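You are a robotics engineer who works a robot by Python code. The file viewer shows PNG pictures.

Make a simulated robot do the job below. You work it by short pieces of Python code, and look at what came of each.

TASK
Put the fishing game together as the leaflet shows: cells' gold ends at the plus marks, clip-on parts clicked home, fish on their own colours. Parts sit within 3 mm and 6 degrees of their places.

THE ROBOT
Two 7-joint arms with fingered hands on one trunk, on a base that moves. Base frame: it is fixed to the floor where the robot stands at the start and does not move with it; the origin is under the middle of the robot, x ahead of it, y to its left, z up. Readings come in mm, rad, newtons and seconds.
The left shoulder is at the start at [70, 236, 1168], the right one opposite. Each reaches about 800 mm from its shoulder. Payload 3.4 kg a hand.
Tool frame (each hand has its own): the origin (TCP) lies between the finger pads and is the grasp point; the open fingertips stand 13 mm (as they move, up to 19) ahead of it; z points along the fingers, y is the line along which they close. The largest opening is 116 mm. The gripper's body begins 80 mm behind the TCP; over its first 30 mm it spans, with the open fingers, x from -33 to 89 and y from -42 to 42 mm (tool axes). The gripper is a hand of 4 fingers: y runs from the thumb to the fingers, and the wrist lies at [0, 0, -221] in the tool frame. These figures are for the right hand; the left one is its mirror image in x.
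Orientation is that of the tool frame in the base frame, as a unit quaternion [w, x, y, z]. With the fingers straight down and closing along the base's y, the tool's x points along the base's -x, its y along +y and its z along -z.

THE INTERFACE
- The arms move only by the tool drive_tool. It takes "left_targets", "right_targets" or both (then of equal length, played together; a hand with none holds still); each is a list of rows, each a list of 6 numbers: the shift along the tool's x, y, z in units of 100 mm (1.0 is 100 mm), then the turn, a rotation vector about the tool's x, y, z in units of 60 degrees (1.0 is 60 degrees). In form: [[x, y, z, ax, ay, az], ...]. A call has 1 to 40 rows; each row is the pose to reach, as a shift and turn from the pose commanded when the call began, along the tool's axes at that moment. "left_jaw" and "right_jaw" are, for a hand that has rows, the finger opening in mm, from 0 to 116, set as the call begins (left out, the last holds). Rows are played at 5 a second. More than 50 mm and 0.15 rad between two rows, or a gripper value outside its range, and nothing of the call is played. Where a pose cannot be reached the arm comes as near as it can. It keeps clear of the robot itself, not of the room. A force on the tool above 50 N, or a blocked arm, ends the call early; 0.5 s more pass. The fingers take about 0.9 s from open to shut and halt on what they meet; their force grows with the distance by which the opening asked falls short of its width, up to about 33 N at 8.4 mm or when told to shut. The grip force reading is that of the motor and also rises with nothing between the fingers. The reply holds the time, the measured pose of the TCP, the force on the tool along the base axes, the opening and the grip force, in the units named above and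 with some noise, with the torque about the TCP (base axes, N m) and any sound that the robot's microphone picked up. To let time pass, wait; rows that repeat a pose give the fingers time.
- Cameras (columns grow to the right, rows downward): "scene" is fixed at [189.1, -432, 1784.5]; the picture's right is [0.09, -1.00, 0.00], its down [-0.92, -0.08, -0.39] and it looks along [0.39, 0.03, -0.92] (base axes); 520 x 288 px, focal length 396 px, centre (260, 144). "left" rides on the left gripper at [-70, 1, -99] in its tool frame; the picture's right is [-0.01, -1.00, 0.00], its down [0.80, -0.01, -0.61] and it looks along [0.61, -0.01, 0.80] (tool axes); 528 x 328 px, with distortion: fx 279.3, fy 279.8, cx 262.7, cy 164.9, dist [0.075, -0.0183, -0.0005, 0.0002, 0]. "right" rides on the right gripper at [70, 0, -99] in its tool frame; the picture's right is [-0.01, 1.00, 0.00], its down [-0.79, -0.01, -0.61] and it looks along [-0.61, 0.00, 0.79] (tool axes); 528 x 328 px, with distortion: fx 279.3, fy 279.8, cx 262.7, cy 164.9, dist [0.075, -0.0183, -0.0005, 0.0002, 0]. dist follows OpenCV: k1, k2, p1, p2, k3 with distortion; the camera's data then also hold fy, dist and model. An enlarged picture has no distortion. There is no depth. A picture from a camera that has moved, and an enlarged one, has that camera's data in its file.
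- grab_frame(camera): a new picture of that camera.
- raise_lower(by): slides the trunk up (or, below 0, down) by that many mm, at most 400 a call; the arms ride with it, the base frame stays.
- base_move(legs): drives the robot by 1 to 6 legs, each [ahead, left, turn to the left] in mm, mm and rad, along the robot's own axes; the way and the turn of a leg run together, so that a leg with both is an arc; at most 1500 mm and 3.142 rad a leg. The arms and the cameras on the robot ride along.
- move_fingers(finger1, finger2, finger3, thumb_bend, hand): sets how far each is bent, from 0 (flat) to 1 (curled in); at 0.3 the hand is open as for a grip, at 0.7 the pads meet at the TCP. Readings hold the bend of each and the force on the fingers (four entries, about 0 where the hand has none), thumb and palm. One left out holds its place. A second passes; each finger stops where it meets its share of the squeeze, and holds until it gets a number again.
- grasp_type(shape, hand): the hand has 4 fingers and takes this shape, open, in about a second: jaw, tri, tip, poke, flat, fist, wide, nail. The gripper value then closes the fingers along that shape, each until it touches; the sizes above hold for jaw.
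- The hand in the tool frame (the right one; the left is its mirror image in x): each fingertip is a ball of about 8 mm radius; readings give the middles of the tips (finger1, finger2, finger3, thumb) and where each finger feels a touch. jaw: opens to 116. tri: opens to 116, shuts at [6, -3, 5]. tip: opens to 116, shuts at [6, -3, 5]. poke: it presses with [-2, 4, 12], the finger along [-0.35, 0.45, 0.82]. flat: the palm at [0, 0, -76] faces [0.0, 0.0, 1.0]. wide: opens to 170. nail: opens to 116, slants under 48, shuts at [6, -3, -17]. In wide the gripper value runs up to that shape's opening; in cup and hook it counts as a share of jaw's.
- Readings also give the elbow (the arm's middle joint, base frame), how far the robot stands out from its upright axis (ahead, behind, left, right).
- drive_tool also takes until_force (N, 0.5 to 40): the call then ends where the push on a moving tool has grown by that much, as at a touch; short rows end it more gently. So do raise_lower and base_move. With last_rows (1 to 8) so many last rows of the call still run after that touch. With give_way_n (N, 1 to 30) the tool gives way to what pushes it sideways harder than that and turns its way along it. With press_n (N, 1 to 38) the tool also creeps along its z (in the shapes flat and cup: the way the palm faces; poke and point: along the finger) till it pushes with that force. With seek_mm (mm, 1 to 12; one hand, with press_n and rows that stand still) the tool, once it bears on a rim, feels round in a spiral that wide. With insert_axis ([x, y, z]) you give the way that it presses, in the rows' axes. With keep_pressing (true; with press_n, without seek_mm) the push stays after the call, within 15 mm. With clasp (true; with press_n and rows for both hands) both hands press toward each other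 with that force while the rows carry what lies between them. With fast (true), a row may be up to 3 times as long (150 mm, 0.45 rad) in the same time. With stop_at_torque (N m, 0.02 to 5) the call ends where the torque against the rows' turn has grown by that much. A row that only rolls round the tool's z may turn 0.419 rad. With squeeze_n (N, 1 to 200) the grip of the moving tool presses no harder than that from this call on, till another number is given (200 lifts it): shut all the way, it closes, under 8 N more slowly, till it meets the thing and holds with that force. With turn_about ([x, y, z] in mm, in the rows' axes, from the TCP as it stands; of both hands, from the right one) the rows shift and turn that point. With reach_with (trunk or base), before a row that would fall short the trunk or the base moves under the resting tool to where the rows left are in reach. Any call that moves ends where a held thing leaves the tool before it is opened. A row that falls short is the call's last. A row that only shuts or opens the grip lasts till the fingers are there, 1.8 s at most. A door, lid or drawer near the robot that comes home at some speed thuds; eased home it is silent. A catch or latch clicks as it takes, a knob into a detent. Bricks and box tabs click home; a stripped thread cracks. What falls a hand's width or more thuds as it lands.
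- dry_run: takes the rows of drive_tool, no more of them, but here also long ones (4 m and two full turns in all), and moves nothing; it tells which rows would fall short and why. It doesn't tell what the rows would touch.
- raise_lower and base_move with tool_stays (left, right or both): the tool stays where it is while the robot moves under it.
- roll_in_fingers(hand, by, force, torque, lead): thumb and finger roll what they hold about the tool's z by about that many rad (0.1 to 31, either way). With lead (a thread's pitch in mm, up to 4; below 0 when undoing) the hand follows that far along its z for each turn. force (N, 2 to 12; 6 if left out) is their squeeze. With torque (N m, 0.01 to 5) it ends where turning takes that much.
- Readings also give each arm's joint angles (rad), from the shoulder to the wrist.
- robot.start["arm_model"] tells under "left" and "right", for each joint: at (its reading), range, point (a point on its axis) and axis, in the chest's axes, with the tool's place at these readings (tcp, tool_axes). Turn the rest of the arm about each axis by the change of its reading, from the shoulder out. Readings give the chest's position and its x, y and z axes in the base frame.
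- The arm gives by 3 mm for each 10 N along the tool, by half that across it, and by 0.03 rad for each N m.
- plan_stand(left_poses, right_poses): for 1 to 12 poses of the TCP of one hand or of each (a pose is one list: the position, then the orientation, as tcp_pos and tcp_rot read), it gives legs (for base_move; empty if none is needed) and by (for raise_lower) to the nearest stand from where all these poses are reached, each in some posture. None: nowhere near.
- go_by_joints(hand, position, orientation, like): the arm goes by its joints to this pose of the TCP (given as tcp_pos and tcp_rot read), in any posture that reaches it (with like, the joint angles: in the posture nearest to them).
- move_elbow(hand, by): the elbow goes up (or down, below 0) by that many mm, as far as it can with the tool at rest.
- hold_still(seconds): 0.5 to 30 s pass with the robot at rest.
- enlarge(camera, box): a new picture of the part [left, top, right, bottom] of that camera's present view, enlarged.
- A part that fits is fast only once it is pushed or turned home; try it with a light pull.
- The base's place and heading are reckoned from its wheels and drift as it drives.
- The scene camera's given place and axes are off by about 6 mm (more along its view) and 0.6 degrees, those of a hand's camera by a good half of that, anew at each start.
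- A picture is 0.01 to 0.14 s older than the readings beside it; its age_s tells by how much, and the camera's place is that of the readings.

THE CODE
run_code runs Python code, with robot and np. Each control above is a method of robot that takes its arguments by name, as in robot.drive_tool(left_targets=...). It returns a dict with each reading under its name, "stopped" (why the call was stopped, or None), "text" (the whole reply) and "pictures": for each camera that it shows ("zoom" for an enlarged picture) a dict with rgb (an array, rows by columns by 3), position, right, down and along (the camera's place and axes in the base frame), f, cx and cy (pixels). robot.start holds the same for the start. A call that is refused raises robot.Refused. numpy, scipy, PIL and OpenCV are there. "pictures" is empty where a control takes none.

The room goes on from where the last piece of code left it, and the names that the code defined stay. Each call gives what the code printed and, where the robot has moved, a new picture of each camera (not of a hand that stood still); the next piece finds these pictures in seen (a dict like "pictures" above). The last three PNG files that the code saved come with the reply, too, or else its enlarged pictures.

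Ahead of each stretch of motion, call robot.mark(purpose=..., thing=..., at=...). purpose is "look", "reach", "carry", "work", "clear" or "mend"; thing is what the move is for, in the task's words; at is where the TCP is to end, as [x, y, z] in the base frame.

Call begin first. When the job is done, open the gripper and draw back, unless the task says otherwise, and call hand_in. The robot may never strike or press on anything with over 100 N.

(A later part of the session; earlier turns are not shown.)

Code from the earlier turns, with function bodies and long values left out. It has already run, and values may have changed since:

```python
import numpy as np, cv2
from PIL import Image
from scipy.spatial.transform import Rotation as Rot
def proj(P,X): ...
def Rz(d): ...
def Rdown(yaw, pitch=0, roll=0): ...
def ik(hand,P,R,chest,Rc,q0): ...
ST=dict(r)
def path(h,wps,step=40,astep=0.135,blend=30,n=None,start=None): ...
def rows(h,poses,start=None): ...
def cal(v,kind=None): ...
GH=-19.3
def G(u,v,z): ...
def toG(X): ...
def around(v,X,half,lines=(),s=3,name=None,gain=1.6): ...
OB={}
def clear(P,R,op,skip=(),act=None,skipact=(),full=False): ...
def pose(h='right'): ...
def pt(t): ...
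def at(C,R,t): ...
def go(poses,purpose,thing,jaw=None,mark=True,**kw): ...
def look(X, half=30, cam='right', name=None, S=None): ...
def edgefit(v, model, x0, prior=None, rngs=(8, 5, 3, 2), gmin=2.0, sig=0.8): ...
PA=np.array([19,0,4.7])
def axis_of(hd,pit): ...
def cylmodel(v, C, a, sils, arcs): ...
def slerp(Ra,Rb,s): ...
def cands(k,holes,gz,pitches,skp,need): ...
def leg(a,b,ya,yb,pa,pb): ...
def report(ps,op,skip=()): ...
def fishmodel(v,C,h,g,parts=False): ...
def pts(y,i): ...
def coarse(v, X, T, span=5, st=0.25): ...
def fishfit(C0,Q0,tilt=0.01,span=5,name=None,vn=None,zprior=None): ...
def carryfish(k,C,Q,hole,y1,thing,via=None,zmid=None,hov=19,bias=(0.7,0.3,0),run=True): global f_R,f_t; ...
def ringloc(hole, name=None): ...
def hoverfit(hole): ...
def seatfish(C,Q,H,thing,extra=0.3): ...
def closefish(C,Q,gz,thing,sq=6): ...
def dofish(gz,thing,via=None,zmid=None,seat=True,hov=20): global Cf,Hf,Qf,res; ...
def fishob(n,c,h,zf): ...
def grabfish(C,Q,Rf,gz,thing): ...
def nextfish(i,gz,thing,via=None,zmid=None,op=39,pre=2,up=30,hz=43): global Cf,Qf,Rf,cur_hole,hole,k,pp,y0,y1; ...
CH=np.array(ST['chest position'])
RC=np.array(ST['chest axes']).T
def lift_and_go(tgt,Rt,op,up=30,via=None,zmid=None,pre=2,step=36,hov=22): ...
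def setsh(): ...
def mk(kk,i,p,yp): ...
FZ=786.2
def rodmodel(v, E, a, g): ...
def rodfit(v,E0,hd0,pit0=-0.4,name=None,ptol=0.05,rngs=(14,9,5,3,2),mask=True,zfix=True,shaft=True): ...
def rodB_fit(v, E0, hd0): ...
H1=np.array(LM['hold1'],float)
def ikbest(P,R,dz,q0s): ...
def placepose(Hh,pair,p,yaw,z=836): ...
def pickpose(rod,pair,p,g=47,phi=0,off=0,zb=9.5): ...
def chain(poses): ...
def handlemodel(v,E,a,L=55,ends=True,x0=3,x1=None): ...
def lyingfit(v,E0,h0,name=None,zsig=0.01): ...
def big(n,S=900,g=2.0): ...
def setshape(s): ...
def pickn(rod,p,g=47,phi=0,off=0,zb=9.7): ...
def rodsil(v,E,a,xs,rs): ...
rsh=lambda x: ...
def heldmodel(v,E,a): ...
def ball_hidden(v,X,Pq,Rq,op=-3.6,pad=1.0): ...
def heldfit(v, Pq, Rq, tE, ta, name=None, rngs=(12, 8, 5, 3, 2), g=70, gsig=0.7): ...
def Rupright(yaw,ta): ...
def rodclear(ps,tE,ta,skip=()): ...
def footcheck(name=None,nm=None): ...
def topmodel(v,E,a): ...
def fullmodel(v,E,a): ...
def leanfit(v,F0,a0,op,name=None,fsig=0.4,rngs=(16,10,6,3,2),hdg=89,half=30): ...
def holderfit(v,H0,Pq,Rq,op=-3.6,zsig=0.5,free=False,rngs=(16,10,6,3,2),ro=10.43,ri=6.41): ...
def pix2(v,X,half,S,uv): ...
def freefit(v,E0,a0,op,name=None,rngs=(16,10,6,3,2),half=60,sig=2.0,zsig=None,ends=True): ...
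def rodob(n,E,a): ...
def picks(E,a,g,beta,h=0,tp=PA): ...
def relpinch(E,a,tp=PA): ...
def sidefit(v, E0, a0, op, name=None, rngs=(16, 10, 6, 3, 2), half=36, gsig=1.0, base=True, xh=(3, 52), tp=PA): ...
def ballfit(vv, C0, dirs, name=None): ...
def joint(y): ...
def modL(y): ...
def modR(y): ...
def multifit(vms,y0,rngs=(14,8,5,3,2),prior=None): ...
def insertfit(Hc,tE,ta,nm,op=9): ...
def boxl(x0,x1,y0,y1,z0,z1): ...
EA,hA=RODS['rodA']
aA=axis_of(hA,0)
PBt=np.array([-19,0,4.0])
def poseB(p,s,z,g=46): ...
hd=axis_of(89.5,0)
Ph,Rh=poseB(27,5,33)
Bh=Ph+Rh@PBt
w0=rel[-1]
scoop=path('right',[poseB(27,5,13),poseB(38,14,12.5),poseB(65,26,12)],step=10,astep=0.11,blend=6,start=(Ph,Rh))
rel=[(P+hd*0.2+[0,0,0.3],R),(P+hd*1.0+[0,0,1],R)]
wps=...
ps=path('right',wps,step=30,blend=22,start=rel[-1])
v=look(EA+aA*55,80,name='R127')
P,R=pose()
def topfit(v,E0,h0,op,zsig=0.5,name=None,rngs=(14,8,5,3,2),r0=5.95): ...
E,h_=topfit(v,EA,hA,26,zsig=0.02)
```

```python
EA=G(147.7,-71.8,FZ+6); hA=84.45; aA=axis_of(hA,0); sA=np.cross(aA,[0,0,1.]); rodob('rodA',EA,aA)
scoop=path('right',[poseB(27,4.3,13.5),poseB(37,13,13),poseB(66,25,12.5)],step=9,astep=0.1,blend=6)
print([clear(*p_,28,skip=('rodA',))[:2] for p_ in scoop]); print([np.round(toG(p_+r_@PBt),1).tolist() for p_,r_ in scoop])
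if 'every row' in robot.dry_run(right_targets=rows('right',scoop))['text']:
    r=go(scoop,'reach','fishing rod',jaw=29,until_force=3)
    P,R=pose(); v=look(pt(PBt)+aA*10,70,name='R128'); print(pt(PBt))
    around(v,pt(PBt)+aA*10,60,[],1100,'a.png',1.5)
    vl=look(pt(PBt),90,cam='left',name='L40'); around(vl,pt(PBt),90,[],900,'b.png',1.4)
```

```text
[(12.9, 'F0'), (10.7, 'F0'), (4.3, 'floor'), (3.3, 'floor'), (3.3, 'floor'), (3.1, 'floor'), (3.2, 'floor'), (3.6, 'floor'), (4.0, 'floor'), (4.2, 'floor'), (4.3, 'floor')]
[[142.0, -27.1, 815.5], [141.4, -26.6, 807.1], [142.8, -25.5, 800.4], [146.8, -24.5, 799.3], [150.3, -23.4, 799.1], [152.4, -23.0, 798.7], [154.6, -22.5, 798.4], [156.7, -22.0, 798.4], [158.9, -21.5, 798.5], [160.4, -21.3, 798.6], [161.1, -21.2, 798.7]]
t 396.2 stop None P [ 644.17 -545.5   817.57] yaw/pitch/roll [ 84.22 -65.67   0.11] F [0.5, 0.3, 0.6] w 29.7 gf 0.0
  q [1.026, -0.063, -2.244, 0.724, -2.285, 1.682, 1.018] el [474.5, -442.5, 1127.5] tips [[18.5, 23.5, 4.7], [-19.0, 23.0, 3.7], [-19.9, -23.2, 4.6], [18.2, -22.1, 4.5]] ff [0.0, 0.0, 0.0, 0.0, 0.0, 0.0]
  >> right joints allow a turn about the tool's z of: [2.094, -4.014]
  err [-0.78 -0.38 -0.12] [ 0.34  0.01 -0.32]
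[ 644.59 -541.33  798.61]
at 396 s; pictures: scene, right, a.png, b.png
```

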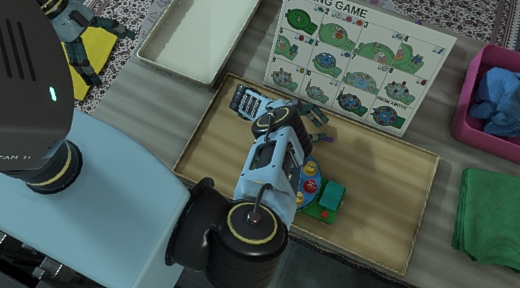

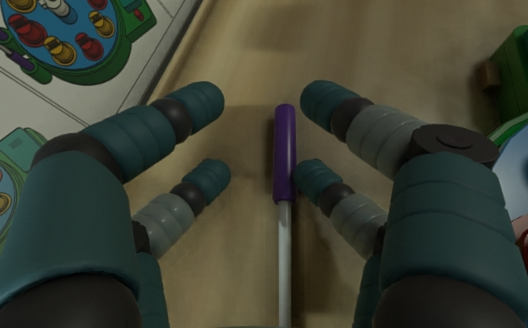

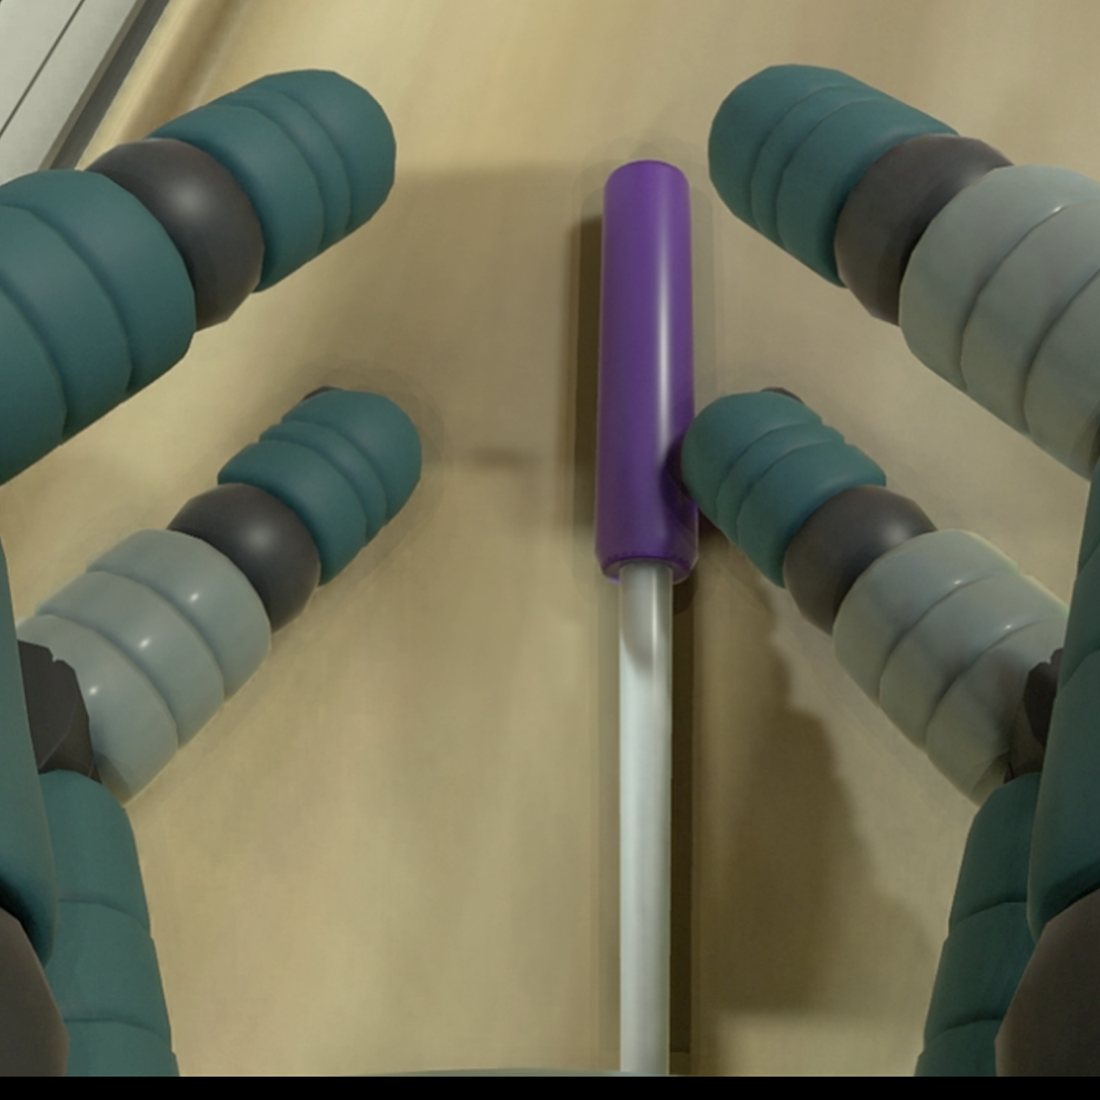

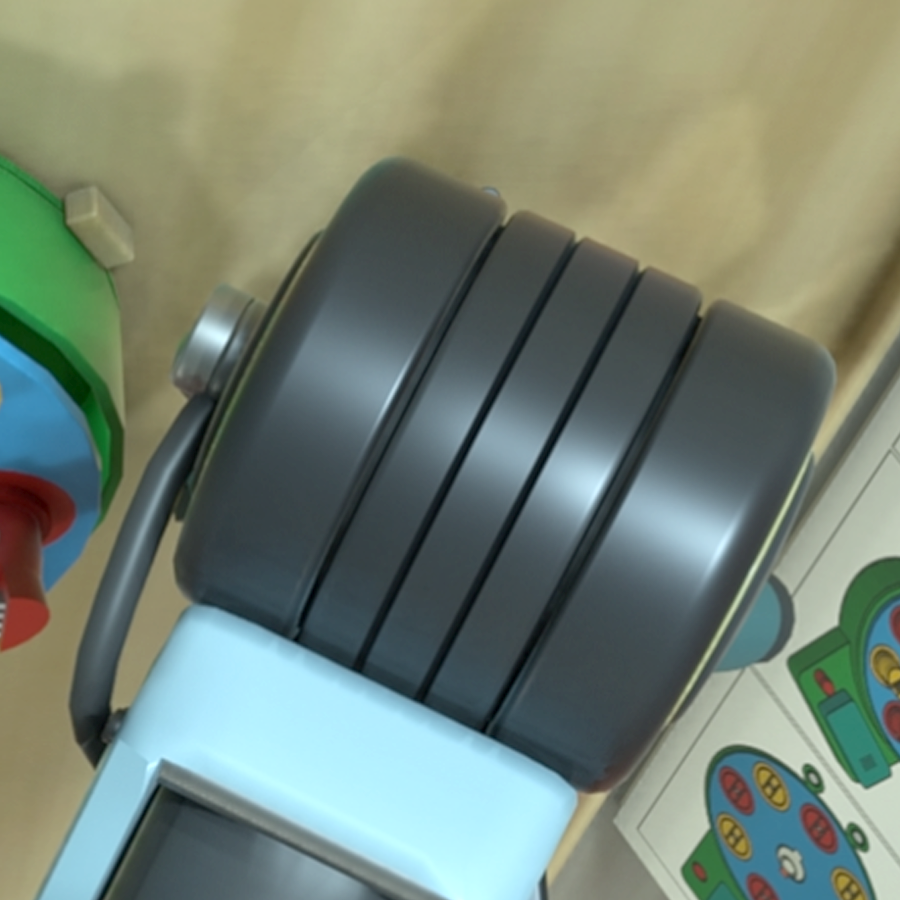

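```python
P,R=pose()
ps=[(P-sA*s+aA*s*0.5+[0,0,-z],R) for s,z in ((0.5,0.8),(1.2,2),(1.8,3.3),(2,4.4),(2,5.3),(2,6.1),(2,6.8))]
print(clear(*ps[-1],17,full=True,skip=('floor','rodA')))
r=go(ps,'reach','fishing rod',jaw=17,until_force=3)
P,R=pose(); print(pt(PBt)); v=look(pt(PBt)+aA*5,60,name='R129')
def topfit(v,E0,h0,op,zsig=0.5,name=None,rngs=(14,8,5,3,2),r0=6.0,inc=-0.4,isig=0.01):
    P,R=pose()
    def model(y):
        E,a=y[:3],axis_of(y[3],y[5]); xs=np.linspace(62,112,20); X1,T1=rodsil(v,E,a,xs,rsh(xs)*y[4]/6)
        X2,T2=cylmodel(v,E,a,[(4,52,y[4],24)],[(0.6,y[4]-0.2,50,12),(56.5,3.1,50,8)]); return np.vstack([X1,X2]),np.vstack([T1,T2])
    y=np.r_[E0,h0,r0,inc]; X0=model(y)[0]; p=proj(v,X0); Hh,Wd=v['rgb'].shape[:2]
    m=~ball_hidden(v,X0,P,R,op,pad=1.0)&(p[:,0]>14)&(p[:,1]>14)&(p[:,0]<Wd-14)&(p[:,1]<Hh-40)
    mod=lambda y:tuple(z[m] for z in model(y))
    y,e=edgefit(v,mod,y,lambda y:[(y[2]-E0[2])/zsig*0.3,(y[4]-r0)/0.01*0.3,(y[5]-inc)/isig*0.3],rngs)
    if name: around(v,y[:3]+axis_of(y[3],y[5])*45,42,[mod(y)[0]],1100,name,1.5)
    print('E',toG(y[:3]).round(2),'heading',round(y[3],2),'inc',round(y[5],2),'e',round(e,2),'n',m.sum()); return y[:3],axis_of(y[3],y[5])
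E0=np.r_[(pt(PBt)-aA*45)[:2],FZ+6]
E,a=topfit(v,E0,hA,17,zsig=2,name='a.png',rngs=(30,20,12,6,3,2)); relpinch(E,a,PBt)
```

```text
[(4.9, 'wall', 'Bf'), (10.7, 'disc', 'Bf'), (18.9, 'F0', 'Bf'), (31.0, 'rim1', 'Bf')]
t 398.7 stop stopped in row 7 (right hand): the force on the tool changed by as much as was asked; the commanded pose now lies on the row's line, as far along as the tool got P [ 643.44 -542.8   811.84] yaw/pitch/roll [ 84.32 -65.83   0.11] F [1.2, -0.5, 0.4] w 16.6 gf 0.0
  q [1.007, -0.079, -2.248, 0.691, -2.288, 1.674, 1.012] el [473.7, -436.7, 1122.7] tips [[19.7, 16.0, 3.9], [-18.6, 15.7, 5.0], [-19.8, -16.6, 6.4], [17.9, -17.0, 4.8]] ff [0.0, 0.0, 0.0, 0.1, 0.0, 0.1]
  >> right joints allow a turn about the tool's z of: [2.094, -4.014]
  >> stopped in row 7 (right hand): the force on the tool changed by as much as was asked; the commanded pose now lies on the row's line, as far along as the tool got
  err [1.16 1.51 1.07] [-0.16  0.02  0.09]
[ 643.84 -538.68  792.86]
E [165.29 -66.08 790.88] heading 78.91 inc -0.4 e 0.23 n 100
g 47.1 h 2.31 y 0.27 beta 64.9 swing -5.31
at 399 s; pictures: scene, right, a.png
```

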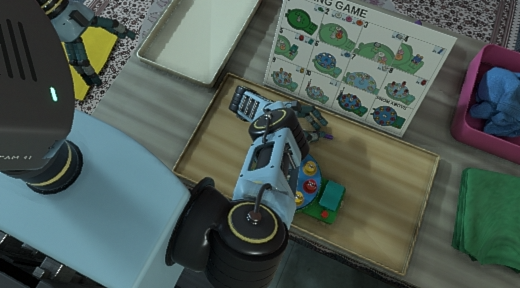

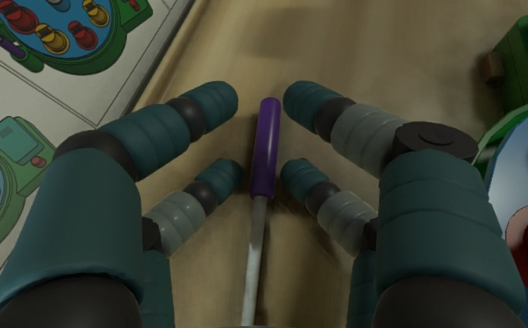

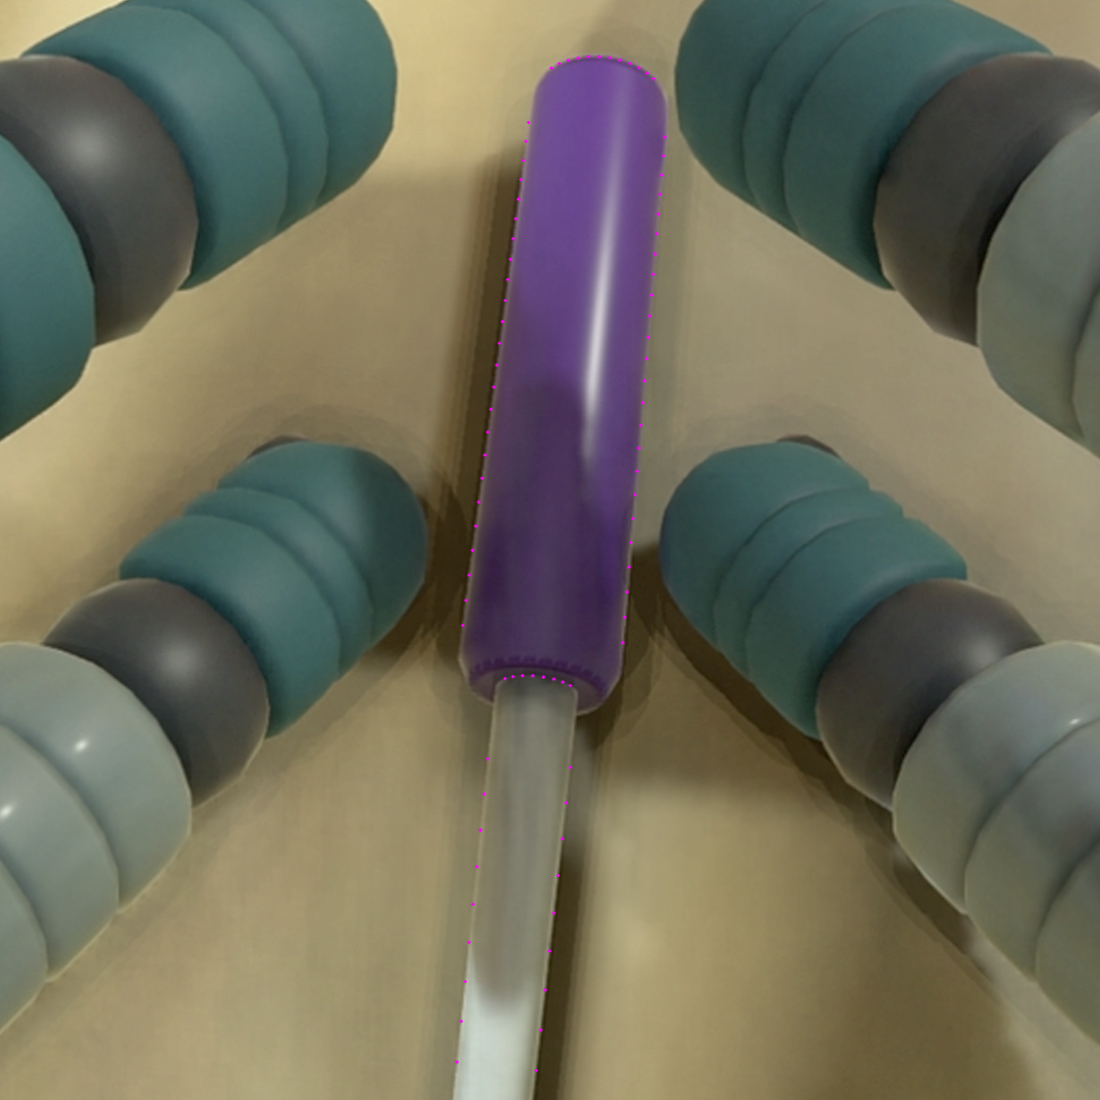

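```python
P,R=pose(); hA2=np.degrees(np.arctan2(a[1],a[0])); R2_=Rdown(hA2,-66); B0=pt(PBt); Bt=np.r_[(E+a*46.5)[:2],B0[2]-1.3]-R2_[:,1]*0.2
ps=[at(B0+(Bt-B0)*[k,k,kz],slerp(R,R2_,k),PBt) for k,kz in ((0.45,0),(0.85,0.2),(1,0.7),(1,1),(1,1))]
print(clear(*ps[-1],17,full=True,skip=('floor','rodA')))
r=go(ps,'reach','fishing rod',until_force=6); print(r.get('right_mean force'))
P,R=pose(); print(pt(PBt)); v=look(pt(PBt)+a*5,60,name='R130')
E,a=topfit(v,E,hA2,17,zsig=2,name='a.png'); relpinch(E,a,PBt)
```

```text
[(8.8, 'wall', 'Bf'), (14.6, 'disc', 'Bf'), (23.4, 'F0', 'Bf'), (26.3, 'rim1', 'Bf')]
t 400.1 stop None P [ 642.1  -542.61  811.22] yaw/pitch/roll [ 79.34 -65.81   0.15] F [-0.1, 0.5, 2.6] w 17.1 gf 0.0
  q [0.942, -0.166, -2.222, 0.454, -2.258, 1.653, 0.942] el [470.1, -407.9, 1115.0] tips [[19.7, 16.0, 3.9], [-18.2, 17.4, 5.0], [-19.0, -17.0, 4.4], [17.9, -17.0, 4.8]] ff [0.0, 0.4, 2.3, 0.0, 0.0, 0.1]
  >> right_touch: [-, [-22.2, 17.8, 13.7], [-22.4, -17.5, 14.1], -]
  >> right joints allow a turn about the tool's z of: [2.094, -3.84]
  err [-0.77  0.63  0.68] [0.19 0.03 0.29]
None
[ 642.86 -538.54  792.25]
E [165.   -65.17 790.32] heading 79.01 inc -0.4 e 0.23 n 100
g 46.1 h 2.26 y -0.47 beta 65.4 swing -0.18
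at 400 s; pictures: scene, right, a.png
```

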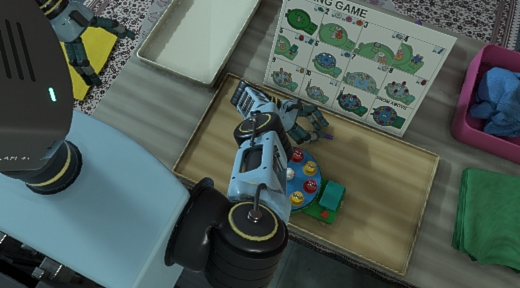

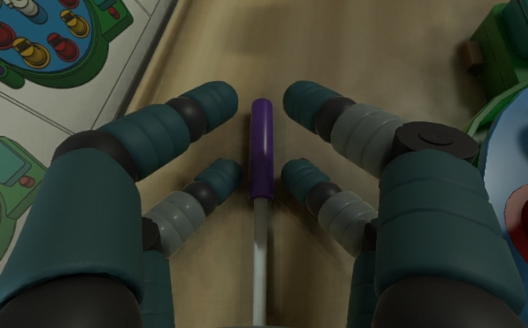

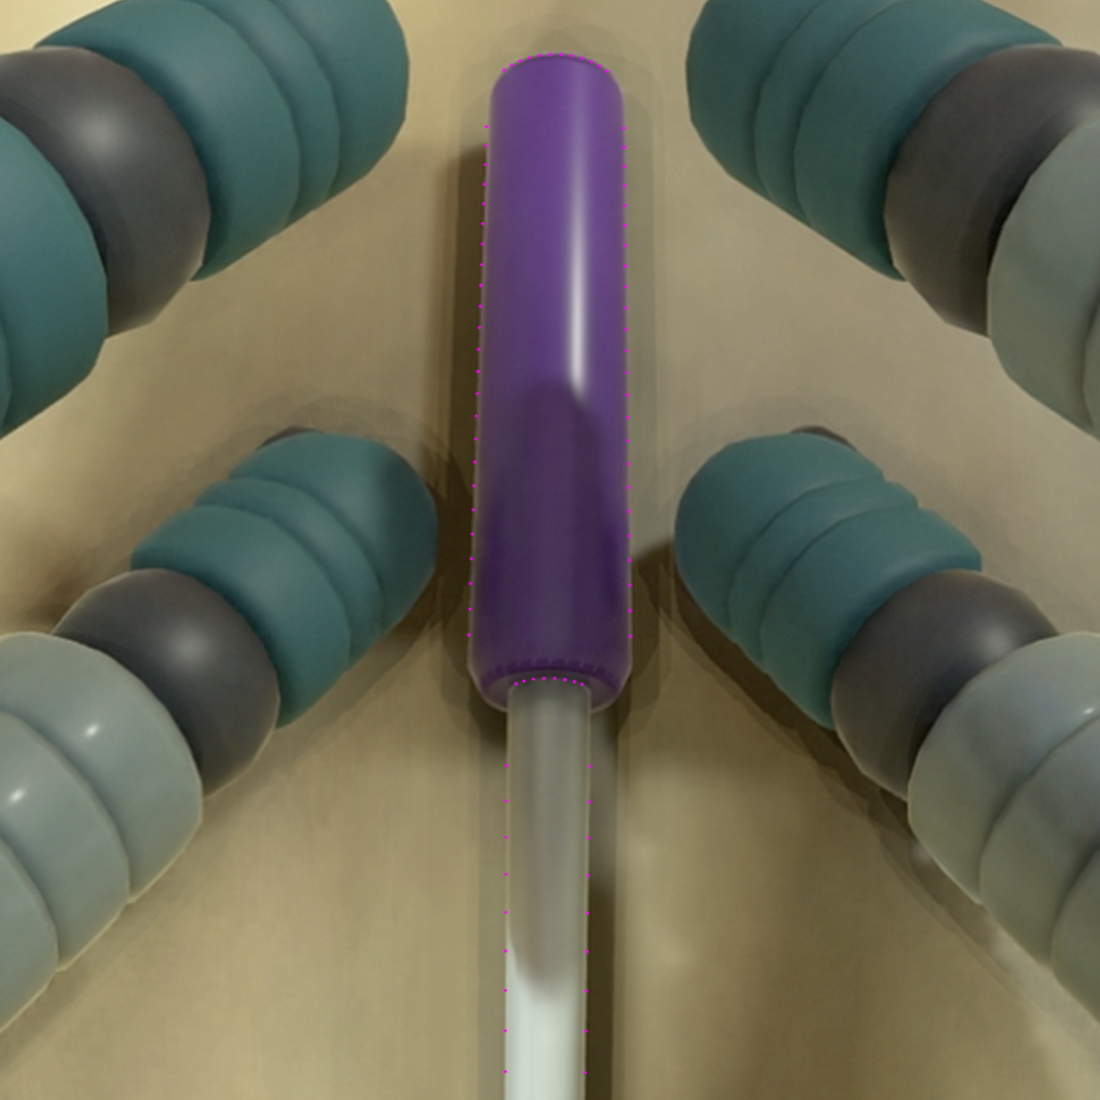

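```python
P,R=pose()
r=go([(P+[0,0,0.1],R)]*5,'reach','fishing rod',jaw=0,squeeze_n=5)
P,R=pose(); v=look(pt(PBt)+a*5,60,name='R131')
E2,a2=topfit(v,E,hA2,(-4,8),zsig=0.5,name='a.png'); relpinch(E2,a2,PBt)
```

```text
t 401.9 stop None P [ 642.14 -542.64  811.15] yaw/pitch/roll [ 79.44 -65.84   0.25] F [0.5, -0.6, 3.1] w 0.0 gf 4.7
  q [0.942, -0.166, -2.222, 0.452, -2.258, 1.653, 0.941] el [470.1, -407.9, 1115.0] tips [[19.4, 7.1, 4.0], [-19.4, 12.7, 4.7], [-18.9, -11.3, 4.5], [18.1, -4.5, 4.3]] ff [0.1, 5.7, 7.2, 0.2, 0.0, 0.1]
  >> right_touch: [-, [-19.2, 7.2, 5.6], [-20.2, -7.1, 7.9], -]
  >> right joints allow a turn about the tool's z of: [2.094, -3.84]
  err [ 0.04 -0.04 -0.17] [-0.02  0.04  0.02]
E [164.05 -64.71 790.3 ] heading 78.7 inc -0.4 e 0.22 n 62
g 45.5 h 2.2 y 0.17 beta 65.4 swing -0.52
at 402 s; pictures: scene, right, a.png
```

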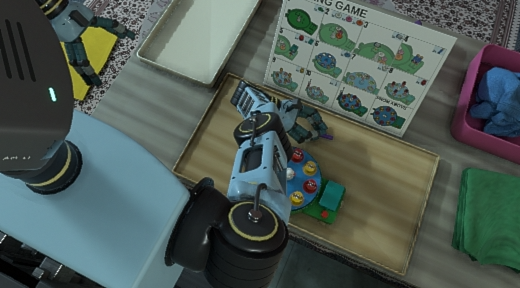

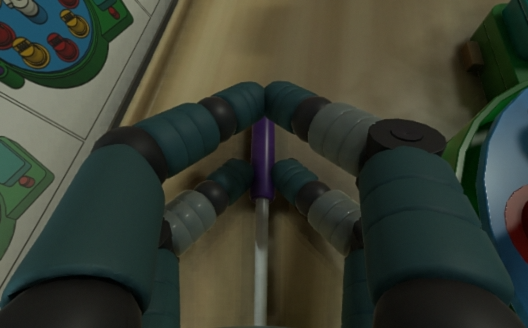

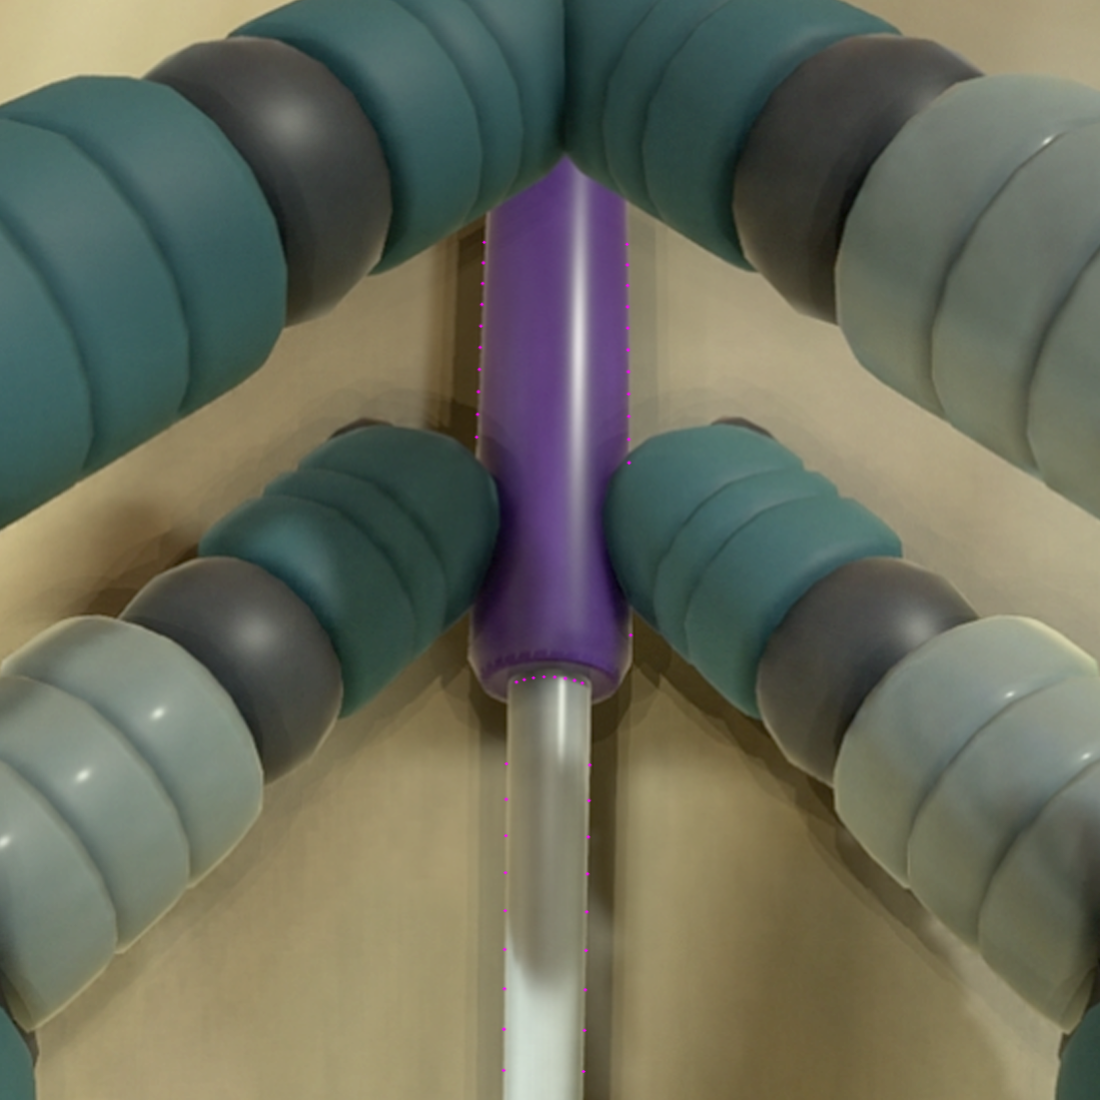

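```python
P,R=pose(); tE=R.T@(E2-P); ta=R.T@a2; OB.pop('rodA',None)
r=go([(P+[0,0,z],R) for z in (2.5,6,12,18,22)],'carry','fishing rod')
P,R=pose(); v=look(pt(PBt)+a*5,60,name='R132')
E3,a3=topfit(v,P+R@tE,np.degrees(np.arctan2((R@ta)[1],(R@ta)[0])),(-4,8),zsig=1,name='a.png',isig=3); relpinch(E3,a3,PBt)
```

```text
t 403.5 stop None P [ 642.85 -543.87  831.79] yaw/pitch/roll [ 79.74 -65.87   0.54] F [-0.2, -1.1, 0.0] w 0.0 gf 5.3
  q [1.049, -0.066, -2.203, 0.705, -2.241, 1.74, 1.011] el [480.3, -440.2, 1134.6] tips [[19.4, 7.1, 4.0], [-19.4, 12.7, 4.7], [-18.9, -11.3, 4.5], [18.1, -4.5, 4.3]] ff [0.0, 5.5, 5.5, 0.1, 0.0, 0.1]
  >> right_touch: [-, [-18.8, 5.9, 4.9], [-19.6, -4.9, 4.9], -]
  >> right joints allow a turn about the tool's z of: [2.094, -4.014]
  err [ 0.71 -1.23 -1.36] [-0.01  0.12  0.03]
E [165.05 -66.69 809.23] heading 78.46 inc -1.22 e 0.24 n 61
g 46.4 h 4.57 y 0.15 beta 64.6 swing -0.79
at 404 s; pictures: scene, right, a.png
```

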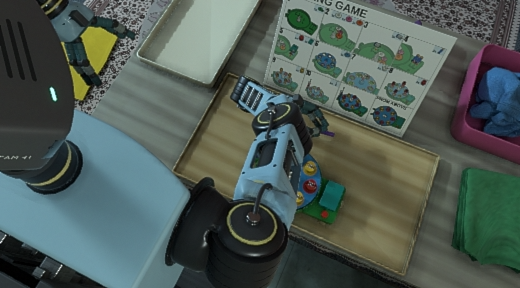

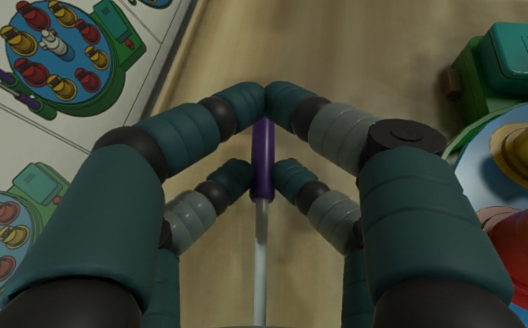

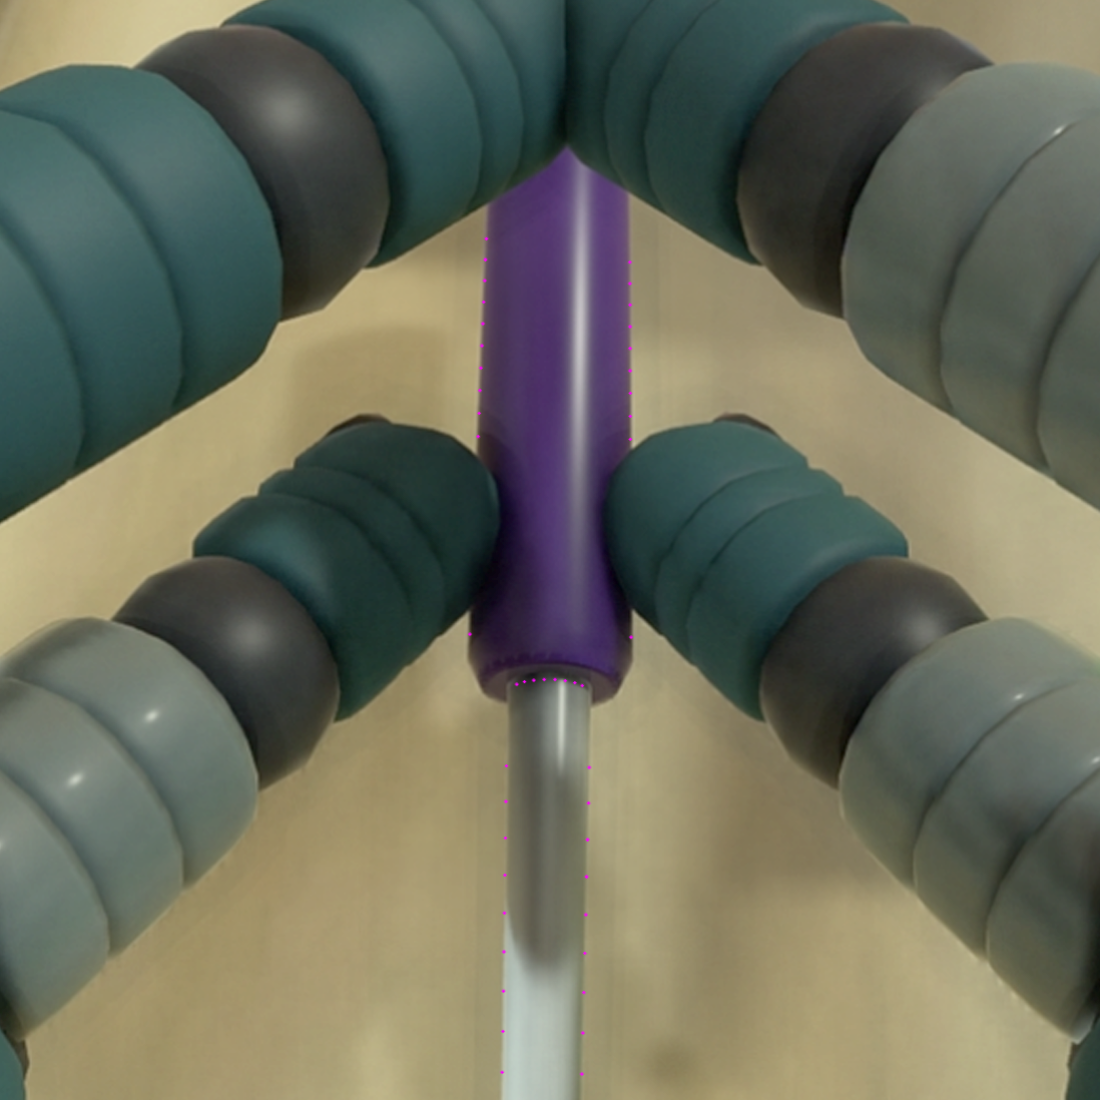

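```python
v=cal('R132'); P,R=pose(); Mc=np.array([v['right'],v['down'],v['along']]); pb_c=Mc@(pt(PBt)-v['position'])
def pinchcrop(n):
    v=cal(n); Mc=np.array([v['right'],v['down'],v['along']]); X=v['position']+Mc.T@pb_c
    im=around(v,X,16,[],800,None,2.2); cv2.putText(im,n,(5,25),0,0.9,(255,0,255),2)
    for k in range(-14,15,2): cv2.line(im,(400+k*25,395),(400+k*25,405),(255,255,0),1); cv2.line(im,(395,400+k*25),(405,400+k*25),(255,255,0),1)
    return im
Image.fromarray(np.hstack([pinchcrop('R131'),pinchcrop('R132')])).save('a.png')
# rod in the hand: place from the floor pinch, swing from the lifted picture
ta=R.T@a3; ta=np.array([np.sign(ta[0])*np.cos(np.radians(65.2)),ta[1],-np.sin(np.radians(65.2))]); ta/=np.linalg.norm(ta)
nB=np.cross([0,1,0],ta); nB*=np.sign(nB[2]); tE=PBt+[0,0.15,0]+nB*1.5-ta*45.8; print(tE,ta,nB)
def RuprightB(yaw,ta):
    R0_=Rdown(yaw,np.degrees(np.arctan2(-ta[0],-ta[2]))); a_=R0_@ta; w=np.cross(a_,[0,0,1.])
    return Rot.from_rotvec(w/max(np.linalg.norm(w),1e-9)*np.arcsin(np.linalg.norm(w))).as_matrix()@R0_
Hc2=G(-24.9,97.2,812.7); qn=np.array(ST['right_joint angles'])
for yaw in (250,265,280,295,310,325):
    Rt=RuprightB(yaw,ta); pf=at(Hc2-[0,0,24],Rt,tE); ph=at(Hc2+[0,0,8],Rt,tE)
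    b=ikbest(*ph,115,[qn*[1,1,1,1,1,1,0]+[0,0,0,0,0,0,-1.8]]); print(yaw,(Rt@ta).round(3),b[3].round(2),round(-b[1],2),clear(*pf,(-4,8),full=True)[:3],clear(*pf,24,full=True)[:3])
    vl=cal('L39'); print('    left camera sees foot, mouth:',~ball_hidden(vl,np.array([Hc2+[0,0,8],Hc2,Hc2+[0,0,20]]),*ph,(-4,8),pad=6))
```

```text
[-1.15  0.78 46.2 ] [-0.42 -0.01 -0.91] [-0.91  0.    0.42]
250 [ 0. -0.  1.] [ 1.14  0.31 -1.89  1.85 -2.05  1.71 -1.47] 0.3 [(6.4, 'rodB', 'Bf'), (8.9, 'disc', 'Bt'), (11.3, 'hold2', 'Bt')] [(4.8, 'rodB', 'Bf'), (8.2, 'disc', 'Bt'), (11.8, 'wall', 'Bt')]
    left camera sees foot, mouth: [False False False]
265 [-0. -0.  1.] [ 1.18  0.3  -1.97  1.93 -2.13  1.69 -1.6 ] 0.32 [(11.4, 'hold2', 'Bt'), (12.0, 'disc', 'Bt'), (13.2, 'wall', 'Bt')] [(13.3, 'disc', 'Bt'), (13.3, 'rodB', 'Bt'), (13.8, 'wall', 'Bt')]
    left camera sees foot, mouth: [False False False]
280 [0. 0. 1.] [ 1.23  0.3  -2.06  2.03 -2.22  1.65 -1.74] 0.35 [(9.1, 'disc', 'Bt'), (11.4, 'hold2', 'Bt'), (12.4, 'wall', 'Bt')] [(8.5, 'disc', 'Bt'), (12.3, 'wall', 'Bt'), (14.6, 'hold2', 'Bt')]
    left camera sees foot, mouth: [ True  True False]
295 [-0.  0.  1.] [ 1.3   0.3  -2.17  2.12 -2.31  1.59 -1.87] 0.39 [(6.6, 'disc', 'Bt'), (10.6, 'wall', 'Bt'), (11.5, 'hold2', 'Bt')] [(4.9, 'disc', 'Bt'), (9.7, 'wall', 'Bt'), (14.7, 'hold2', 'Bt')]
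    left camera sees foot, mouth: [ True  True  True]
310 [ 0. -0.  1.] [ 1.38  0.29 -2.29  2.21 -2.42  1.51 -1.99] 0.28 [(5.1, 'disc', 'Bt'), (9.4, 'wall', 'Bt'), (11.5, 'hold2', 'Bt')] [(3.1, 'disc', 'Bt'), (9.3, 'wall', 'Bt'), (12.8, 'F3', 'Bf')]
    left camera sees foot, mouth: [ True  True  True]
325 [ 0. -0.  1.] [ 1.49  0.27 -2.43  2.29 -2.54  1.39 -2.09] 0.14 [(4.6, 'disc', 'Bt'), (9.2, 'wall', 'Bt'), (11.6, 'F3', 'Bf')] [(1.4, 'disc', 'Bt'), (7.3, 'F3', 'Bf'), (10.0, 'wall', 'Bt')]
    left camera sees foot, mouth: [ True  True  True]
at 404 s; pictures: a.png
```

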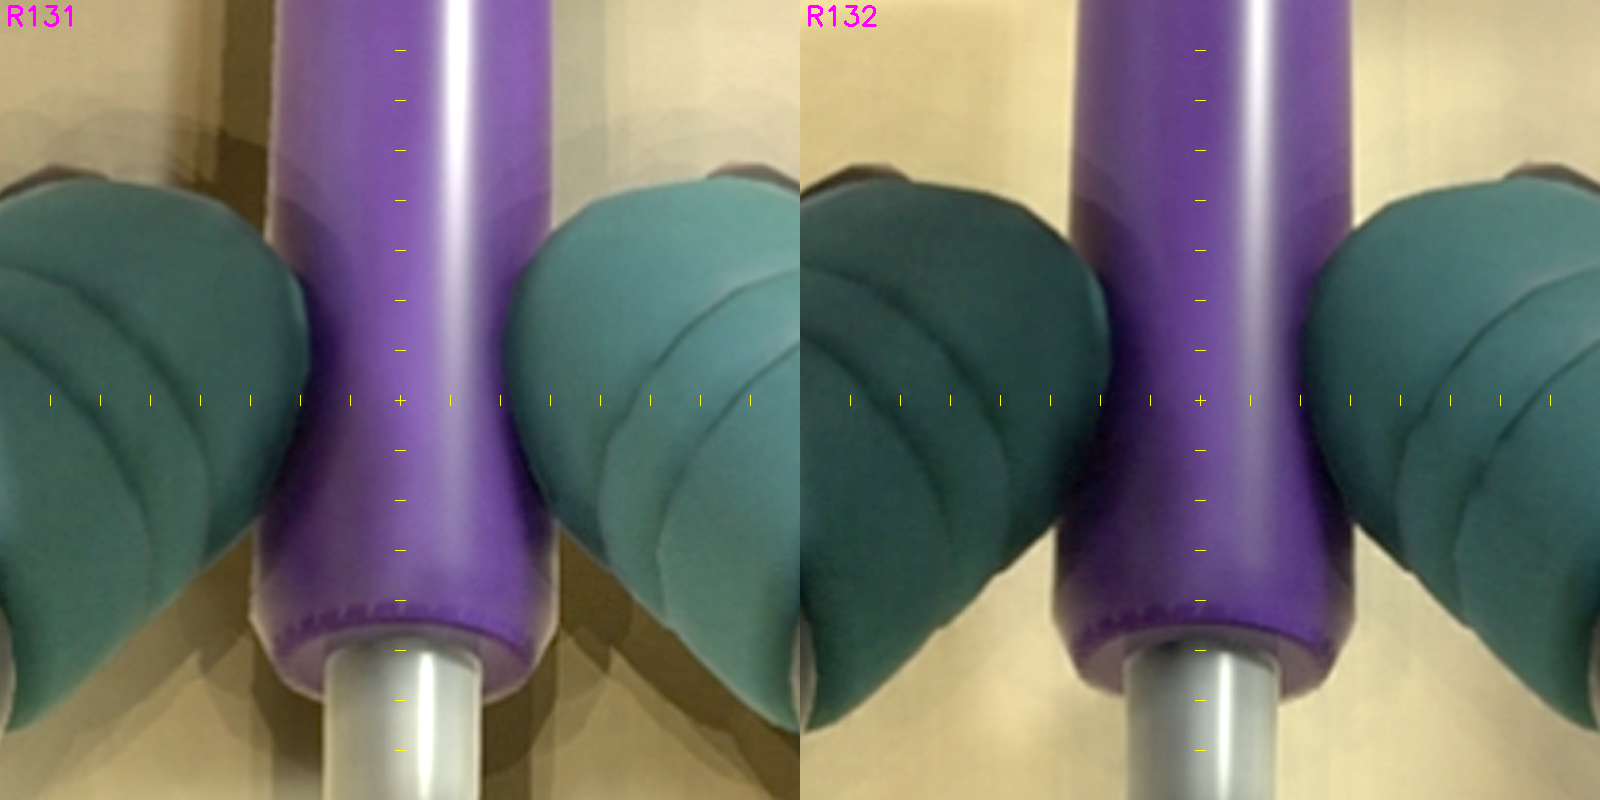

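```python
P,R=pose(); Rt=RuprightB(291,ta); tgt=at(Hc2+[0,0,9],Rt,tE); B0=pt(PBt); Bt=tgt[0]+Rt@PBt
w=np.cross(R[:,2],Rt[:,2]); w=w/np.linalg.norm(w)*np.arccos(R[:,2]@Rt[:,2]); Sw=lambda k:Rot.from_rotvec(w*k).as_matrix()
M=(Sw(1)@R).T@Rt; phi=np.arctan2(M[1,0],M[0,0]); phi=phi-2*np.pi if phi>0 else phi; print(np.degrees(np.linalg.norm(w)),np.degrees(phi))
Rk=lambda ks,kr:Sw(ks)@R@Rot.from_rotvec([0,0,phi*kr]).as_matrix()
wps=[at(G(156,5,858),Rk(0.25,0.1),PBt),at(G(148,85,885),Rk(0.55,0.35),PBt),at(G(85,165,890),Rk(0.8,0.62),PBt),at(G(0,168,885),Rk(0.95,0.87),PBt),at(Bt+Rz(GH)@np.array([-10,24,7.]),Rk(1,0.99),PBt),tgt]
ps=path('right',wps,step=32,astep=0.14,blend=35)
ok=report(ps,(-4,8)); print(rodclear(ps,tE,ta))
Pf=tgt[0]-[0,0,34]; print(robot.dry_run(right_targets=rows('right',ps+[(Pf,Rt)]))['text'])
q=qn.copy()
for p_,r_ in ps[::3]+[ps[-1]]:
    q,e,el=ik('right',p_,r_,CH+[0,0,115],RC,q); print(q.round(2),round(e,1),(p_-r_[:,2]*221).round())
```

```text
45.396052872144864 -204.4932441803257
29 [(21.2, 'disc'), (30.0, 'F0'), (42.3, 'F0'), (53.6, 'F0'), (62.2, 'F0'), (66.6, 'floor'), (69.9, 'floor'), (72.3, 'rodB'), (74.3, 'rodB'), (76.9, 'rodB'), (78.2, 'rodB'), (78.9, 'rodB'), (80.1, 'rodB'), (81.1, 'rodB'), (78.7, 'rodB'), (76.7, 'rodB'), (74.1, 'rodB'), (70.6, 'rodB'), (66.3, 'rodB'), (61.4, 'rodB'), (58.6, 'rodB'), (58.4, 'rodB'), (58.6, 'rodB'), (57.5, 'rodB'), (53.6, 'rodB'), (48.6, 'rodB'), (44.4, 'rodB'), (35.9, 'rodB'), (29.6, 'F2')]
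right hand would fall short: row 25 (row 25: the arm would meet the robot's body; short by 13.0 mm and 4.328 rad; another posture of the arm reaches the last pose; with reach_with the robot looks for a place from which the rows are in reach)
right fingertips at the last pose, as now bent (base frame): [[503.0, -332.0, 853.0], [520.0, -363.0, 868.0], [499.0, -371.0, 868.0], [492.0, -337.0, 854.0]]
[(24.4, 'floor'), (36.3, 'floor'), (45.7, 'floor'), (52.6, 'floor'), (57.3, 'floor'), (60.1, 'floor'), (62.1, 'floor'), (64.0, 'floor'), (65.4, 'floor'), (66.2, 'floor'), (64.6, 'rodB'), (62.1, 'rodB'), (60.5, 'rodB'), (61.3, 'rodB'), (63.9, 'floor'), (62.8, 'floor'), (61.5, 'floor'), (60.3, 'floor'), (59.0, 'floor'), (57.5, 'floor'), (56.0, 'floor'), (54.4, 'floor'), (52.6, 'floor'), (50.5, 'floor'), (47.5, 'floor'), (32.6, 'hold2'), (19.7, 'hold2'), (8.4, 'hold2'), (6.0, 'hold2')]
right hand would fall short: row 25 (row 25: the arm would meet the robot's body; short by 13.0 mm and 4.328 rad; another posture of the arm reaches the last pose; with reach_with the robot looks for a place from which the rows are in reach)
right fingertips at the last pose, as now bent (base frame): [[503.0, -332.0, 819.0], [520.0, -363.0, 834.0], [499.0, -371.0, 834.0], [492.0, -337.0, 820.0]]
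[ 1.1  -0.02 -2.19  0.81 -2.23  1.74  0.98] 0.0 [ 679. -344.  936.]
[ 1.28  0.11 -2.14  1.18 -2.15  1.73  0.69] 0.0 [ 676. -335. 1002.]
[ 1.35  0.09 -2.13  1.26 -2.09  1.68  0.32] 0.0 [ 676. -312. 1030.]
[ 1.39  0.06 -2.1   1.28 -2.02  1.64 -0.06] 0.0 [ 680. -292. 1053.]
[ 1.41  0.01 -2.1   1.37 -1.98  1.61 -0.37] 0.0 [ 661. -258. 1063.]
[ 1.43 -0.04 -2.1   1.43 -1.94  1.57 -0.68] 0.0 [ 640. -227. 1072.]
[ 1.45 -0.05 -2.11  1.56 -1.92  1.54 -0.96] 0.0 [ 606. -208. 1076.]
[ 1.47 -0.05 -2.15  1.73 -1.93  1.5  -1.2 ] 0.0 [ 559. -200. 1077.]
[ 1.51 -0.03 -2.21  1.91 -1.95  1.45 -1.45] 0.0 [ 511. -209. 1076.]
[ 1.56  0.04 -2.35  2.09 -2.05  1.35 -1.63] 0.0 [ 471. -252. 1066.]
[ 1.57  0.06 -2.37  2.1  -2.07  1.33 -1.64] 0.0 [ 471. -261. 1064.]
at 404 s; pictures: scene
```

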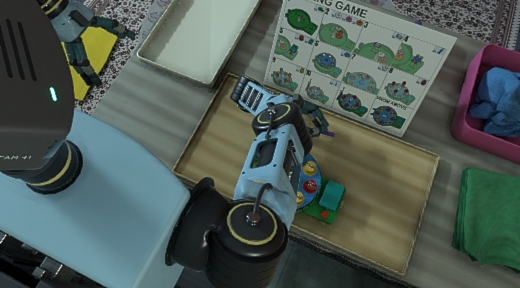

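```python
def carryB(yaw,vv=140,zz=878):
    P,R=pose(); Rt=RuprightB(yaw,ta); tgt=at(Hc2+[0,0,9],Rt,tE); Bt=tgt[0]+Rt@PBt
    w=np.cross(R[:,2],Rt[:,2]); w=w/np.linalg.norm(w)*np.arccos(R[:,2]@Rt[:,2]); Sw=lambda k:Rot.from_rotvec(w*k).as_matrix()
    M=(Sw(1)@R).T@Rt; phi=np.arctan2(M[1,0],M[0,0]); phi=phi-2*np.pi if phi>0 else phi
    Rk=lambda ks,kr:Sw(ks)@R@Rot.from_rotvec([0,0,phi*kr]).as_matrix()
    wps=[at(G(152,5,855),Rk(0.25,0.1),PBt),at(G(132,72,zz),Rk(0.55,0.37),PBt),at(G(78,vv,zz),Rk(0.8,0.66),PBt),at(G(5,vv-2,zz),Rk(0.95,0.9),PBt),at(Bt+Rz(GH)@np.array([0,12,4.]),Rk(1,0.99),PBt),tgt]
    return path('right',wps,step=32,astep=0.143,blend=30),tgt,Rt
for yaw in (268,278,288):
    ps,tgt,Rt=carryB(yaw); print(yaw,len(ps),min(clear(*p_,(-4,8)) for p_ in ps[3:]),min(rodclear(ps[:-3],tE,ta)))
    print(robot.dry_run(right_targets=rows('right',ps+[(tgt[0]-[0,0,17],Rt),(tgt[0]-[0,0,34],Rt)]))['text'].split('\n')[0])
```

```text
268 26 (19.1, 'rodB', 'Bf') (23.3, 'rodB')
right hand would fall short: row 24 (row 24: the arm would meet the robot's body; short by 12.0 mm and 3.56 rad; another posture of the arm reaches the last pose; with reach_with the robot looks for a place from which the rows are in reach)
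278 27 (25.1, 'rodB', 'Bf') (24.2, 'floor')
right hand would fall short: row 24 (row 24: the arm would meet the robot's body; short by 12.0 mm and 3.805 rad; another posture of the arm reaches the last pose; with reach_with the robot looks for a place from which the rows are in reach)
288 28 (29.3, 'rodB', 'Bt') (24.1, 'floor')
right hand would fall short: row 24 (row 24: the arm would meet the robot's body; short by 8.0 mm and 3.962 rad; another posture of the arm reaches the last pose; with reach_with the robot looks for a place from which the rows are in reach)
at 404 s; pictures: scene
```

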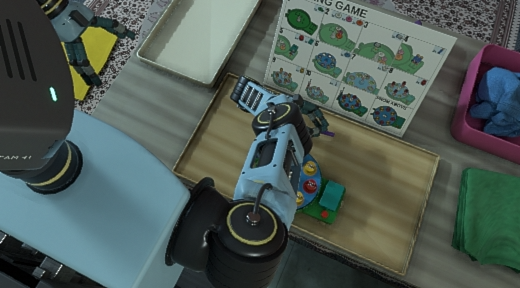

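```python
def dr(ps): 
    t=robot.dry_run(right_targets=rows('right',ps))['text'].split('\n')[0]; return 'ok' if 'every row' in t else t[:150]
for yaw in (255,272,288):
    ps,tgt,Rt=carryB(yaw); full=ps+[(tgt[0]-[0,0,17],Rt),(tgt[0]-[0,0,34],Rt)]; N=len(ps)
    for d in ([0,0,0],[0,0,-40],[0,0,-80],[0,0,-120],[40,0,0],[80,0,0],[0,-60,0]):
        dd=Rz(-20.1)@np.array(d,float)
        print(yaw,d,dr([(p_+dd*min(1,max(0,(i-4)/(N-12))),r_) for i,(p_,r_) in enumerate(full)]))
```

```text
255 [0, 0, 0] ok
255 [0, 0, -40] ok
255 [0, 0, -80] ok
255 [0, 0, -120] ok
255 [40, 0, 0] ok
255 [80, 0, 0] ok
255 [0, -60, 0] ok
272 [0, 0, 0] right hand would fall short: row 24 (row 24: the arm would meet the robot's body; short by 12.0 mm and 3.595 rad; another posture of the arm reaches t
272 [0, 0, -40] right hand would fall short: row 24 (row 24: the arm would meet the robot's body; short by 13.0 mm and 3.787 rad; another posture of the arm reaches t
272 [0, 0, -80] right hand would fall short: row 24 (row 24: the arm would meet the robot's body; short by 14.0 mm and 4.084 rad; another posture of the arm reaches t
272 [0, 0, -120] right hand would fall short: row 24 (row 24: the arm would meet the robot's body; short by 15.0 mm and 4.398 rad; another posture of the arm reaches t
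272 [40, 0, 0] right hand would fall short: row 24 (row 24: the arm would meet the robot's body; short by 11.0 mm and 3.386 rad; another posture of the arm reaches t
272 [80, 0, 0] right hand would fall short: row 24 (row 24: the arm would meet the robot's body; short by 11.0 mm and 3.386 rad; another posture of the arm reaches t
272 [0, -60, 0] right hand would fall short: row 24, 25, 26, 27, 28 (row 24: joint 6, 7 at its end (1 is at the shoulder); short by 6.0 mm and 1.501 rad; another post
288 [0, 0, 0] right hand would fall short: row 24 (row 24: the arm would meet the robot's body; short by 8.0 mm and 3.962 rad; another posture of the arm reaches th
288 [0, 0, -40] right hand would fall short: row 24 (row 24: the arm would meet the robot's body; short by 8.0 mm and 4.084 rad; another posture of the arm reaches th
288 [0, 0, -80] right hand would fall short: row 24 (row 24: the arm would meet the robot's body; short by 9.0 mm and 4.381 rad; another posture of the arm reaches th
288 [0, 0, -120] right hand would fall short: row 24 (row 24: the arm would meet the robot's body; short by 9.0 mm and 4.66 rad; another posture of the arm reaches the
288 [40, 0, 0] right hand would fall short: row 24 (row 24: the arm would meet the robot's body; short by 8.0 mm and 3.787 rad; another posture of the arm reaches th
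288 [80, 0, 0] right hand would fall short: row 24 (row 24: the arm would meet the robot's body; short by 8.0 mm and 3.787 rad; another posture of the arm reaches th
288 [0, -60, 0] right hand would fall short: row 24, 25, 26, 27, 28, 29, 30 (row 24: joint 6, 7 at its end (1 is at the shoulder); short by 4.0 mm and 1.466 rad; anot
at 404 s; pictures: scene
```

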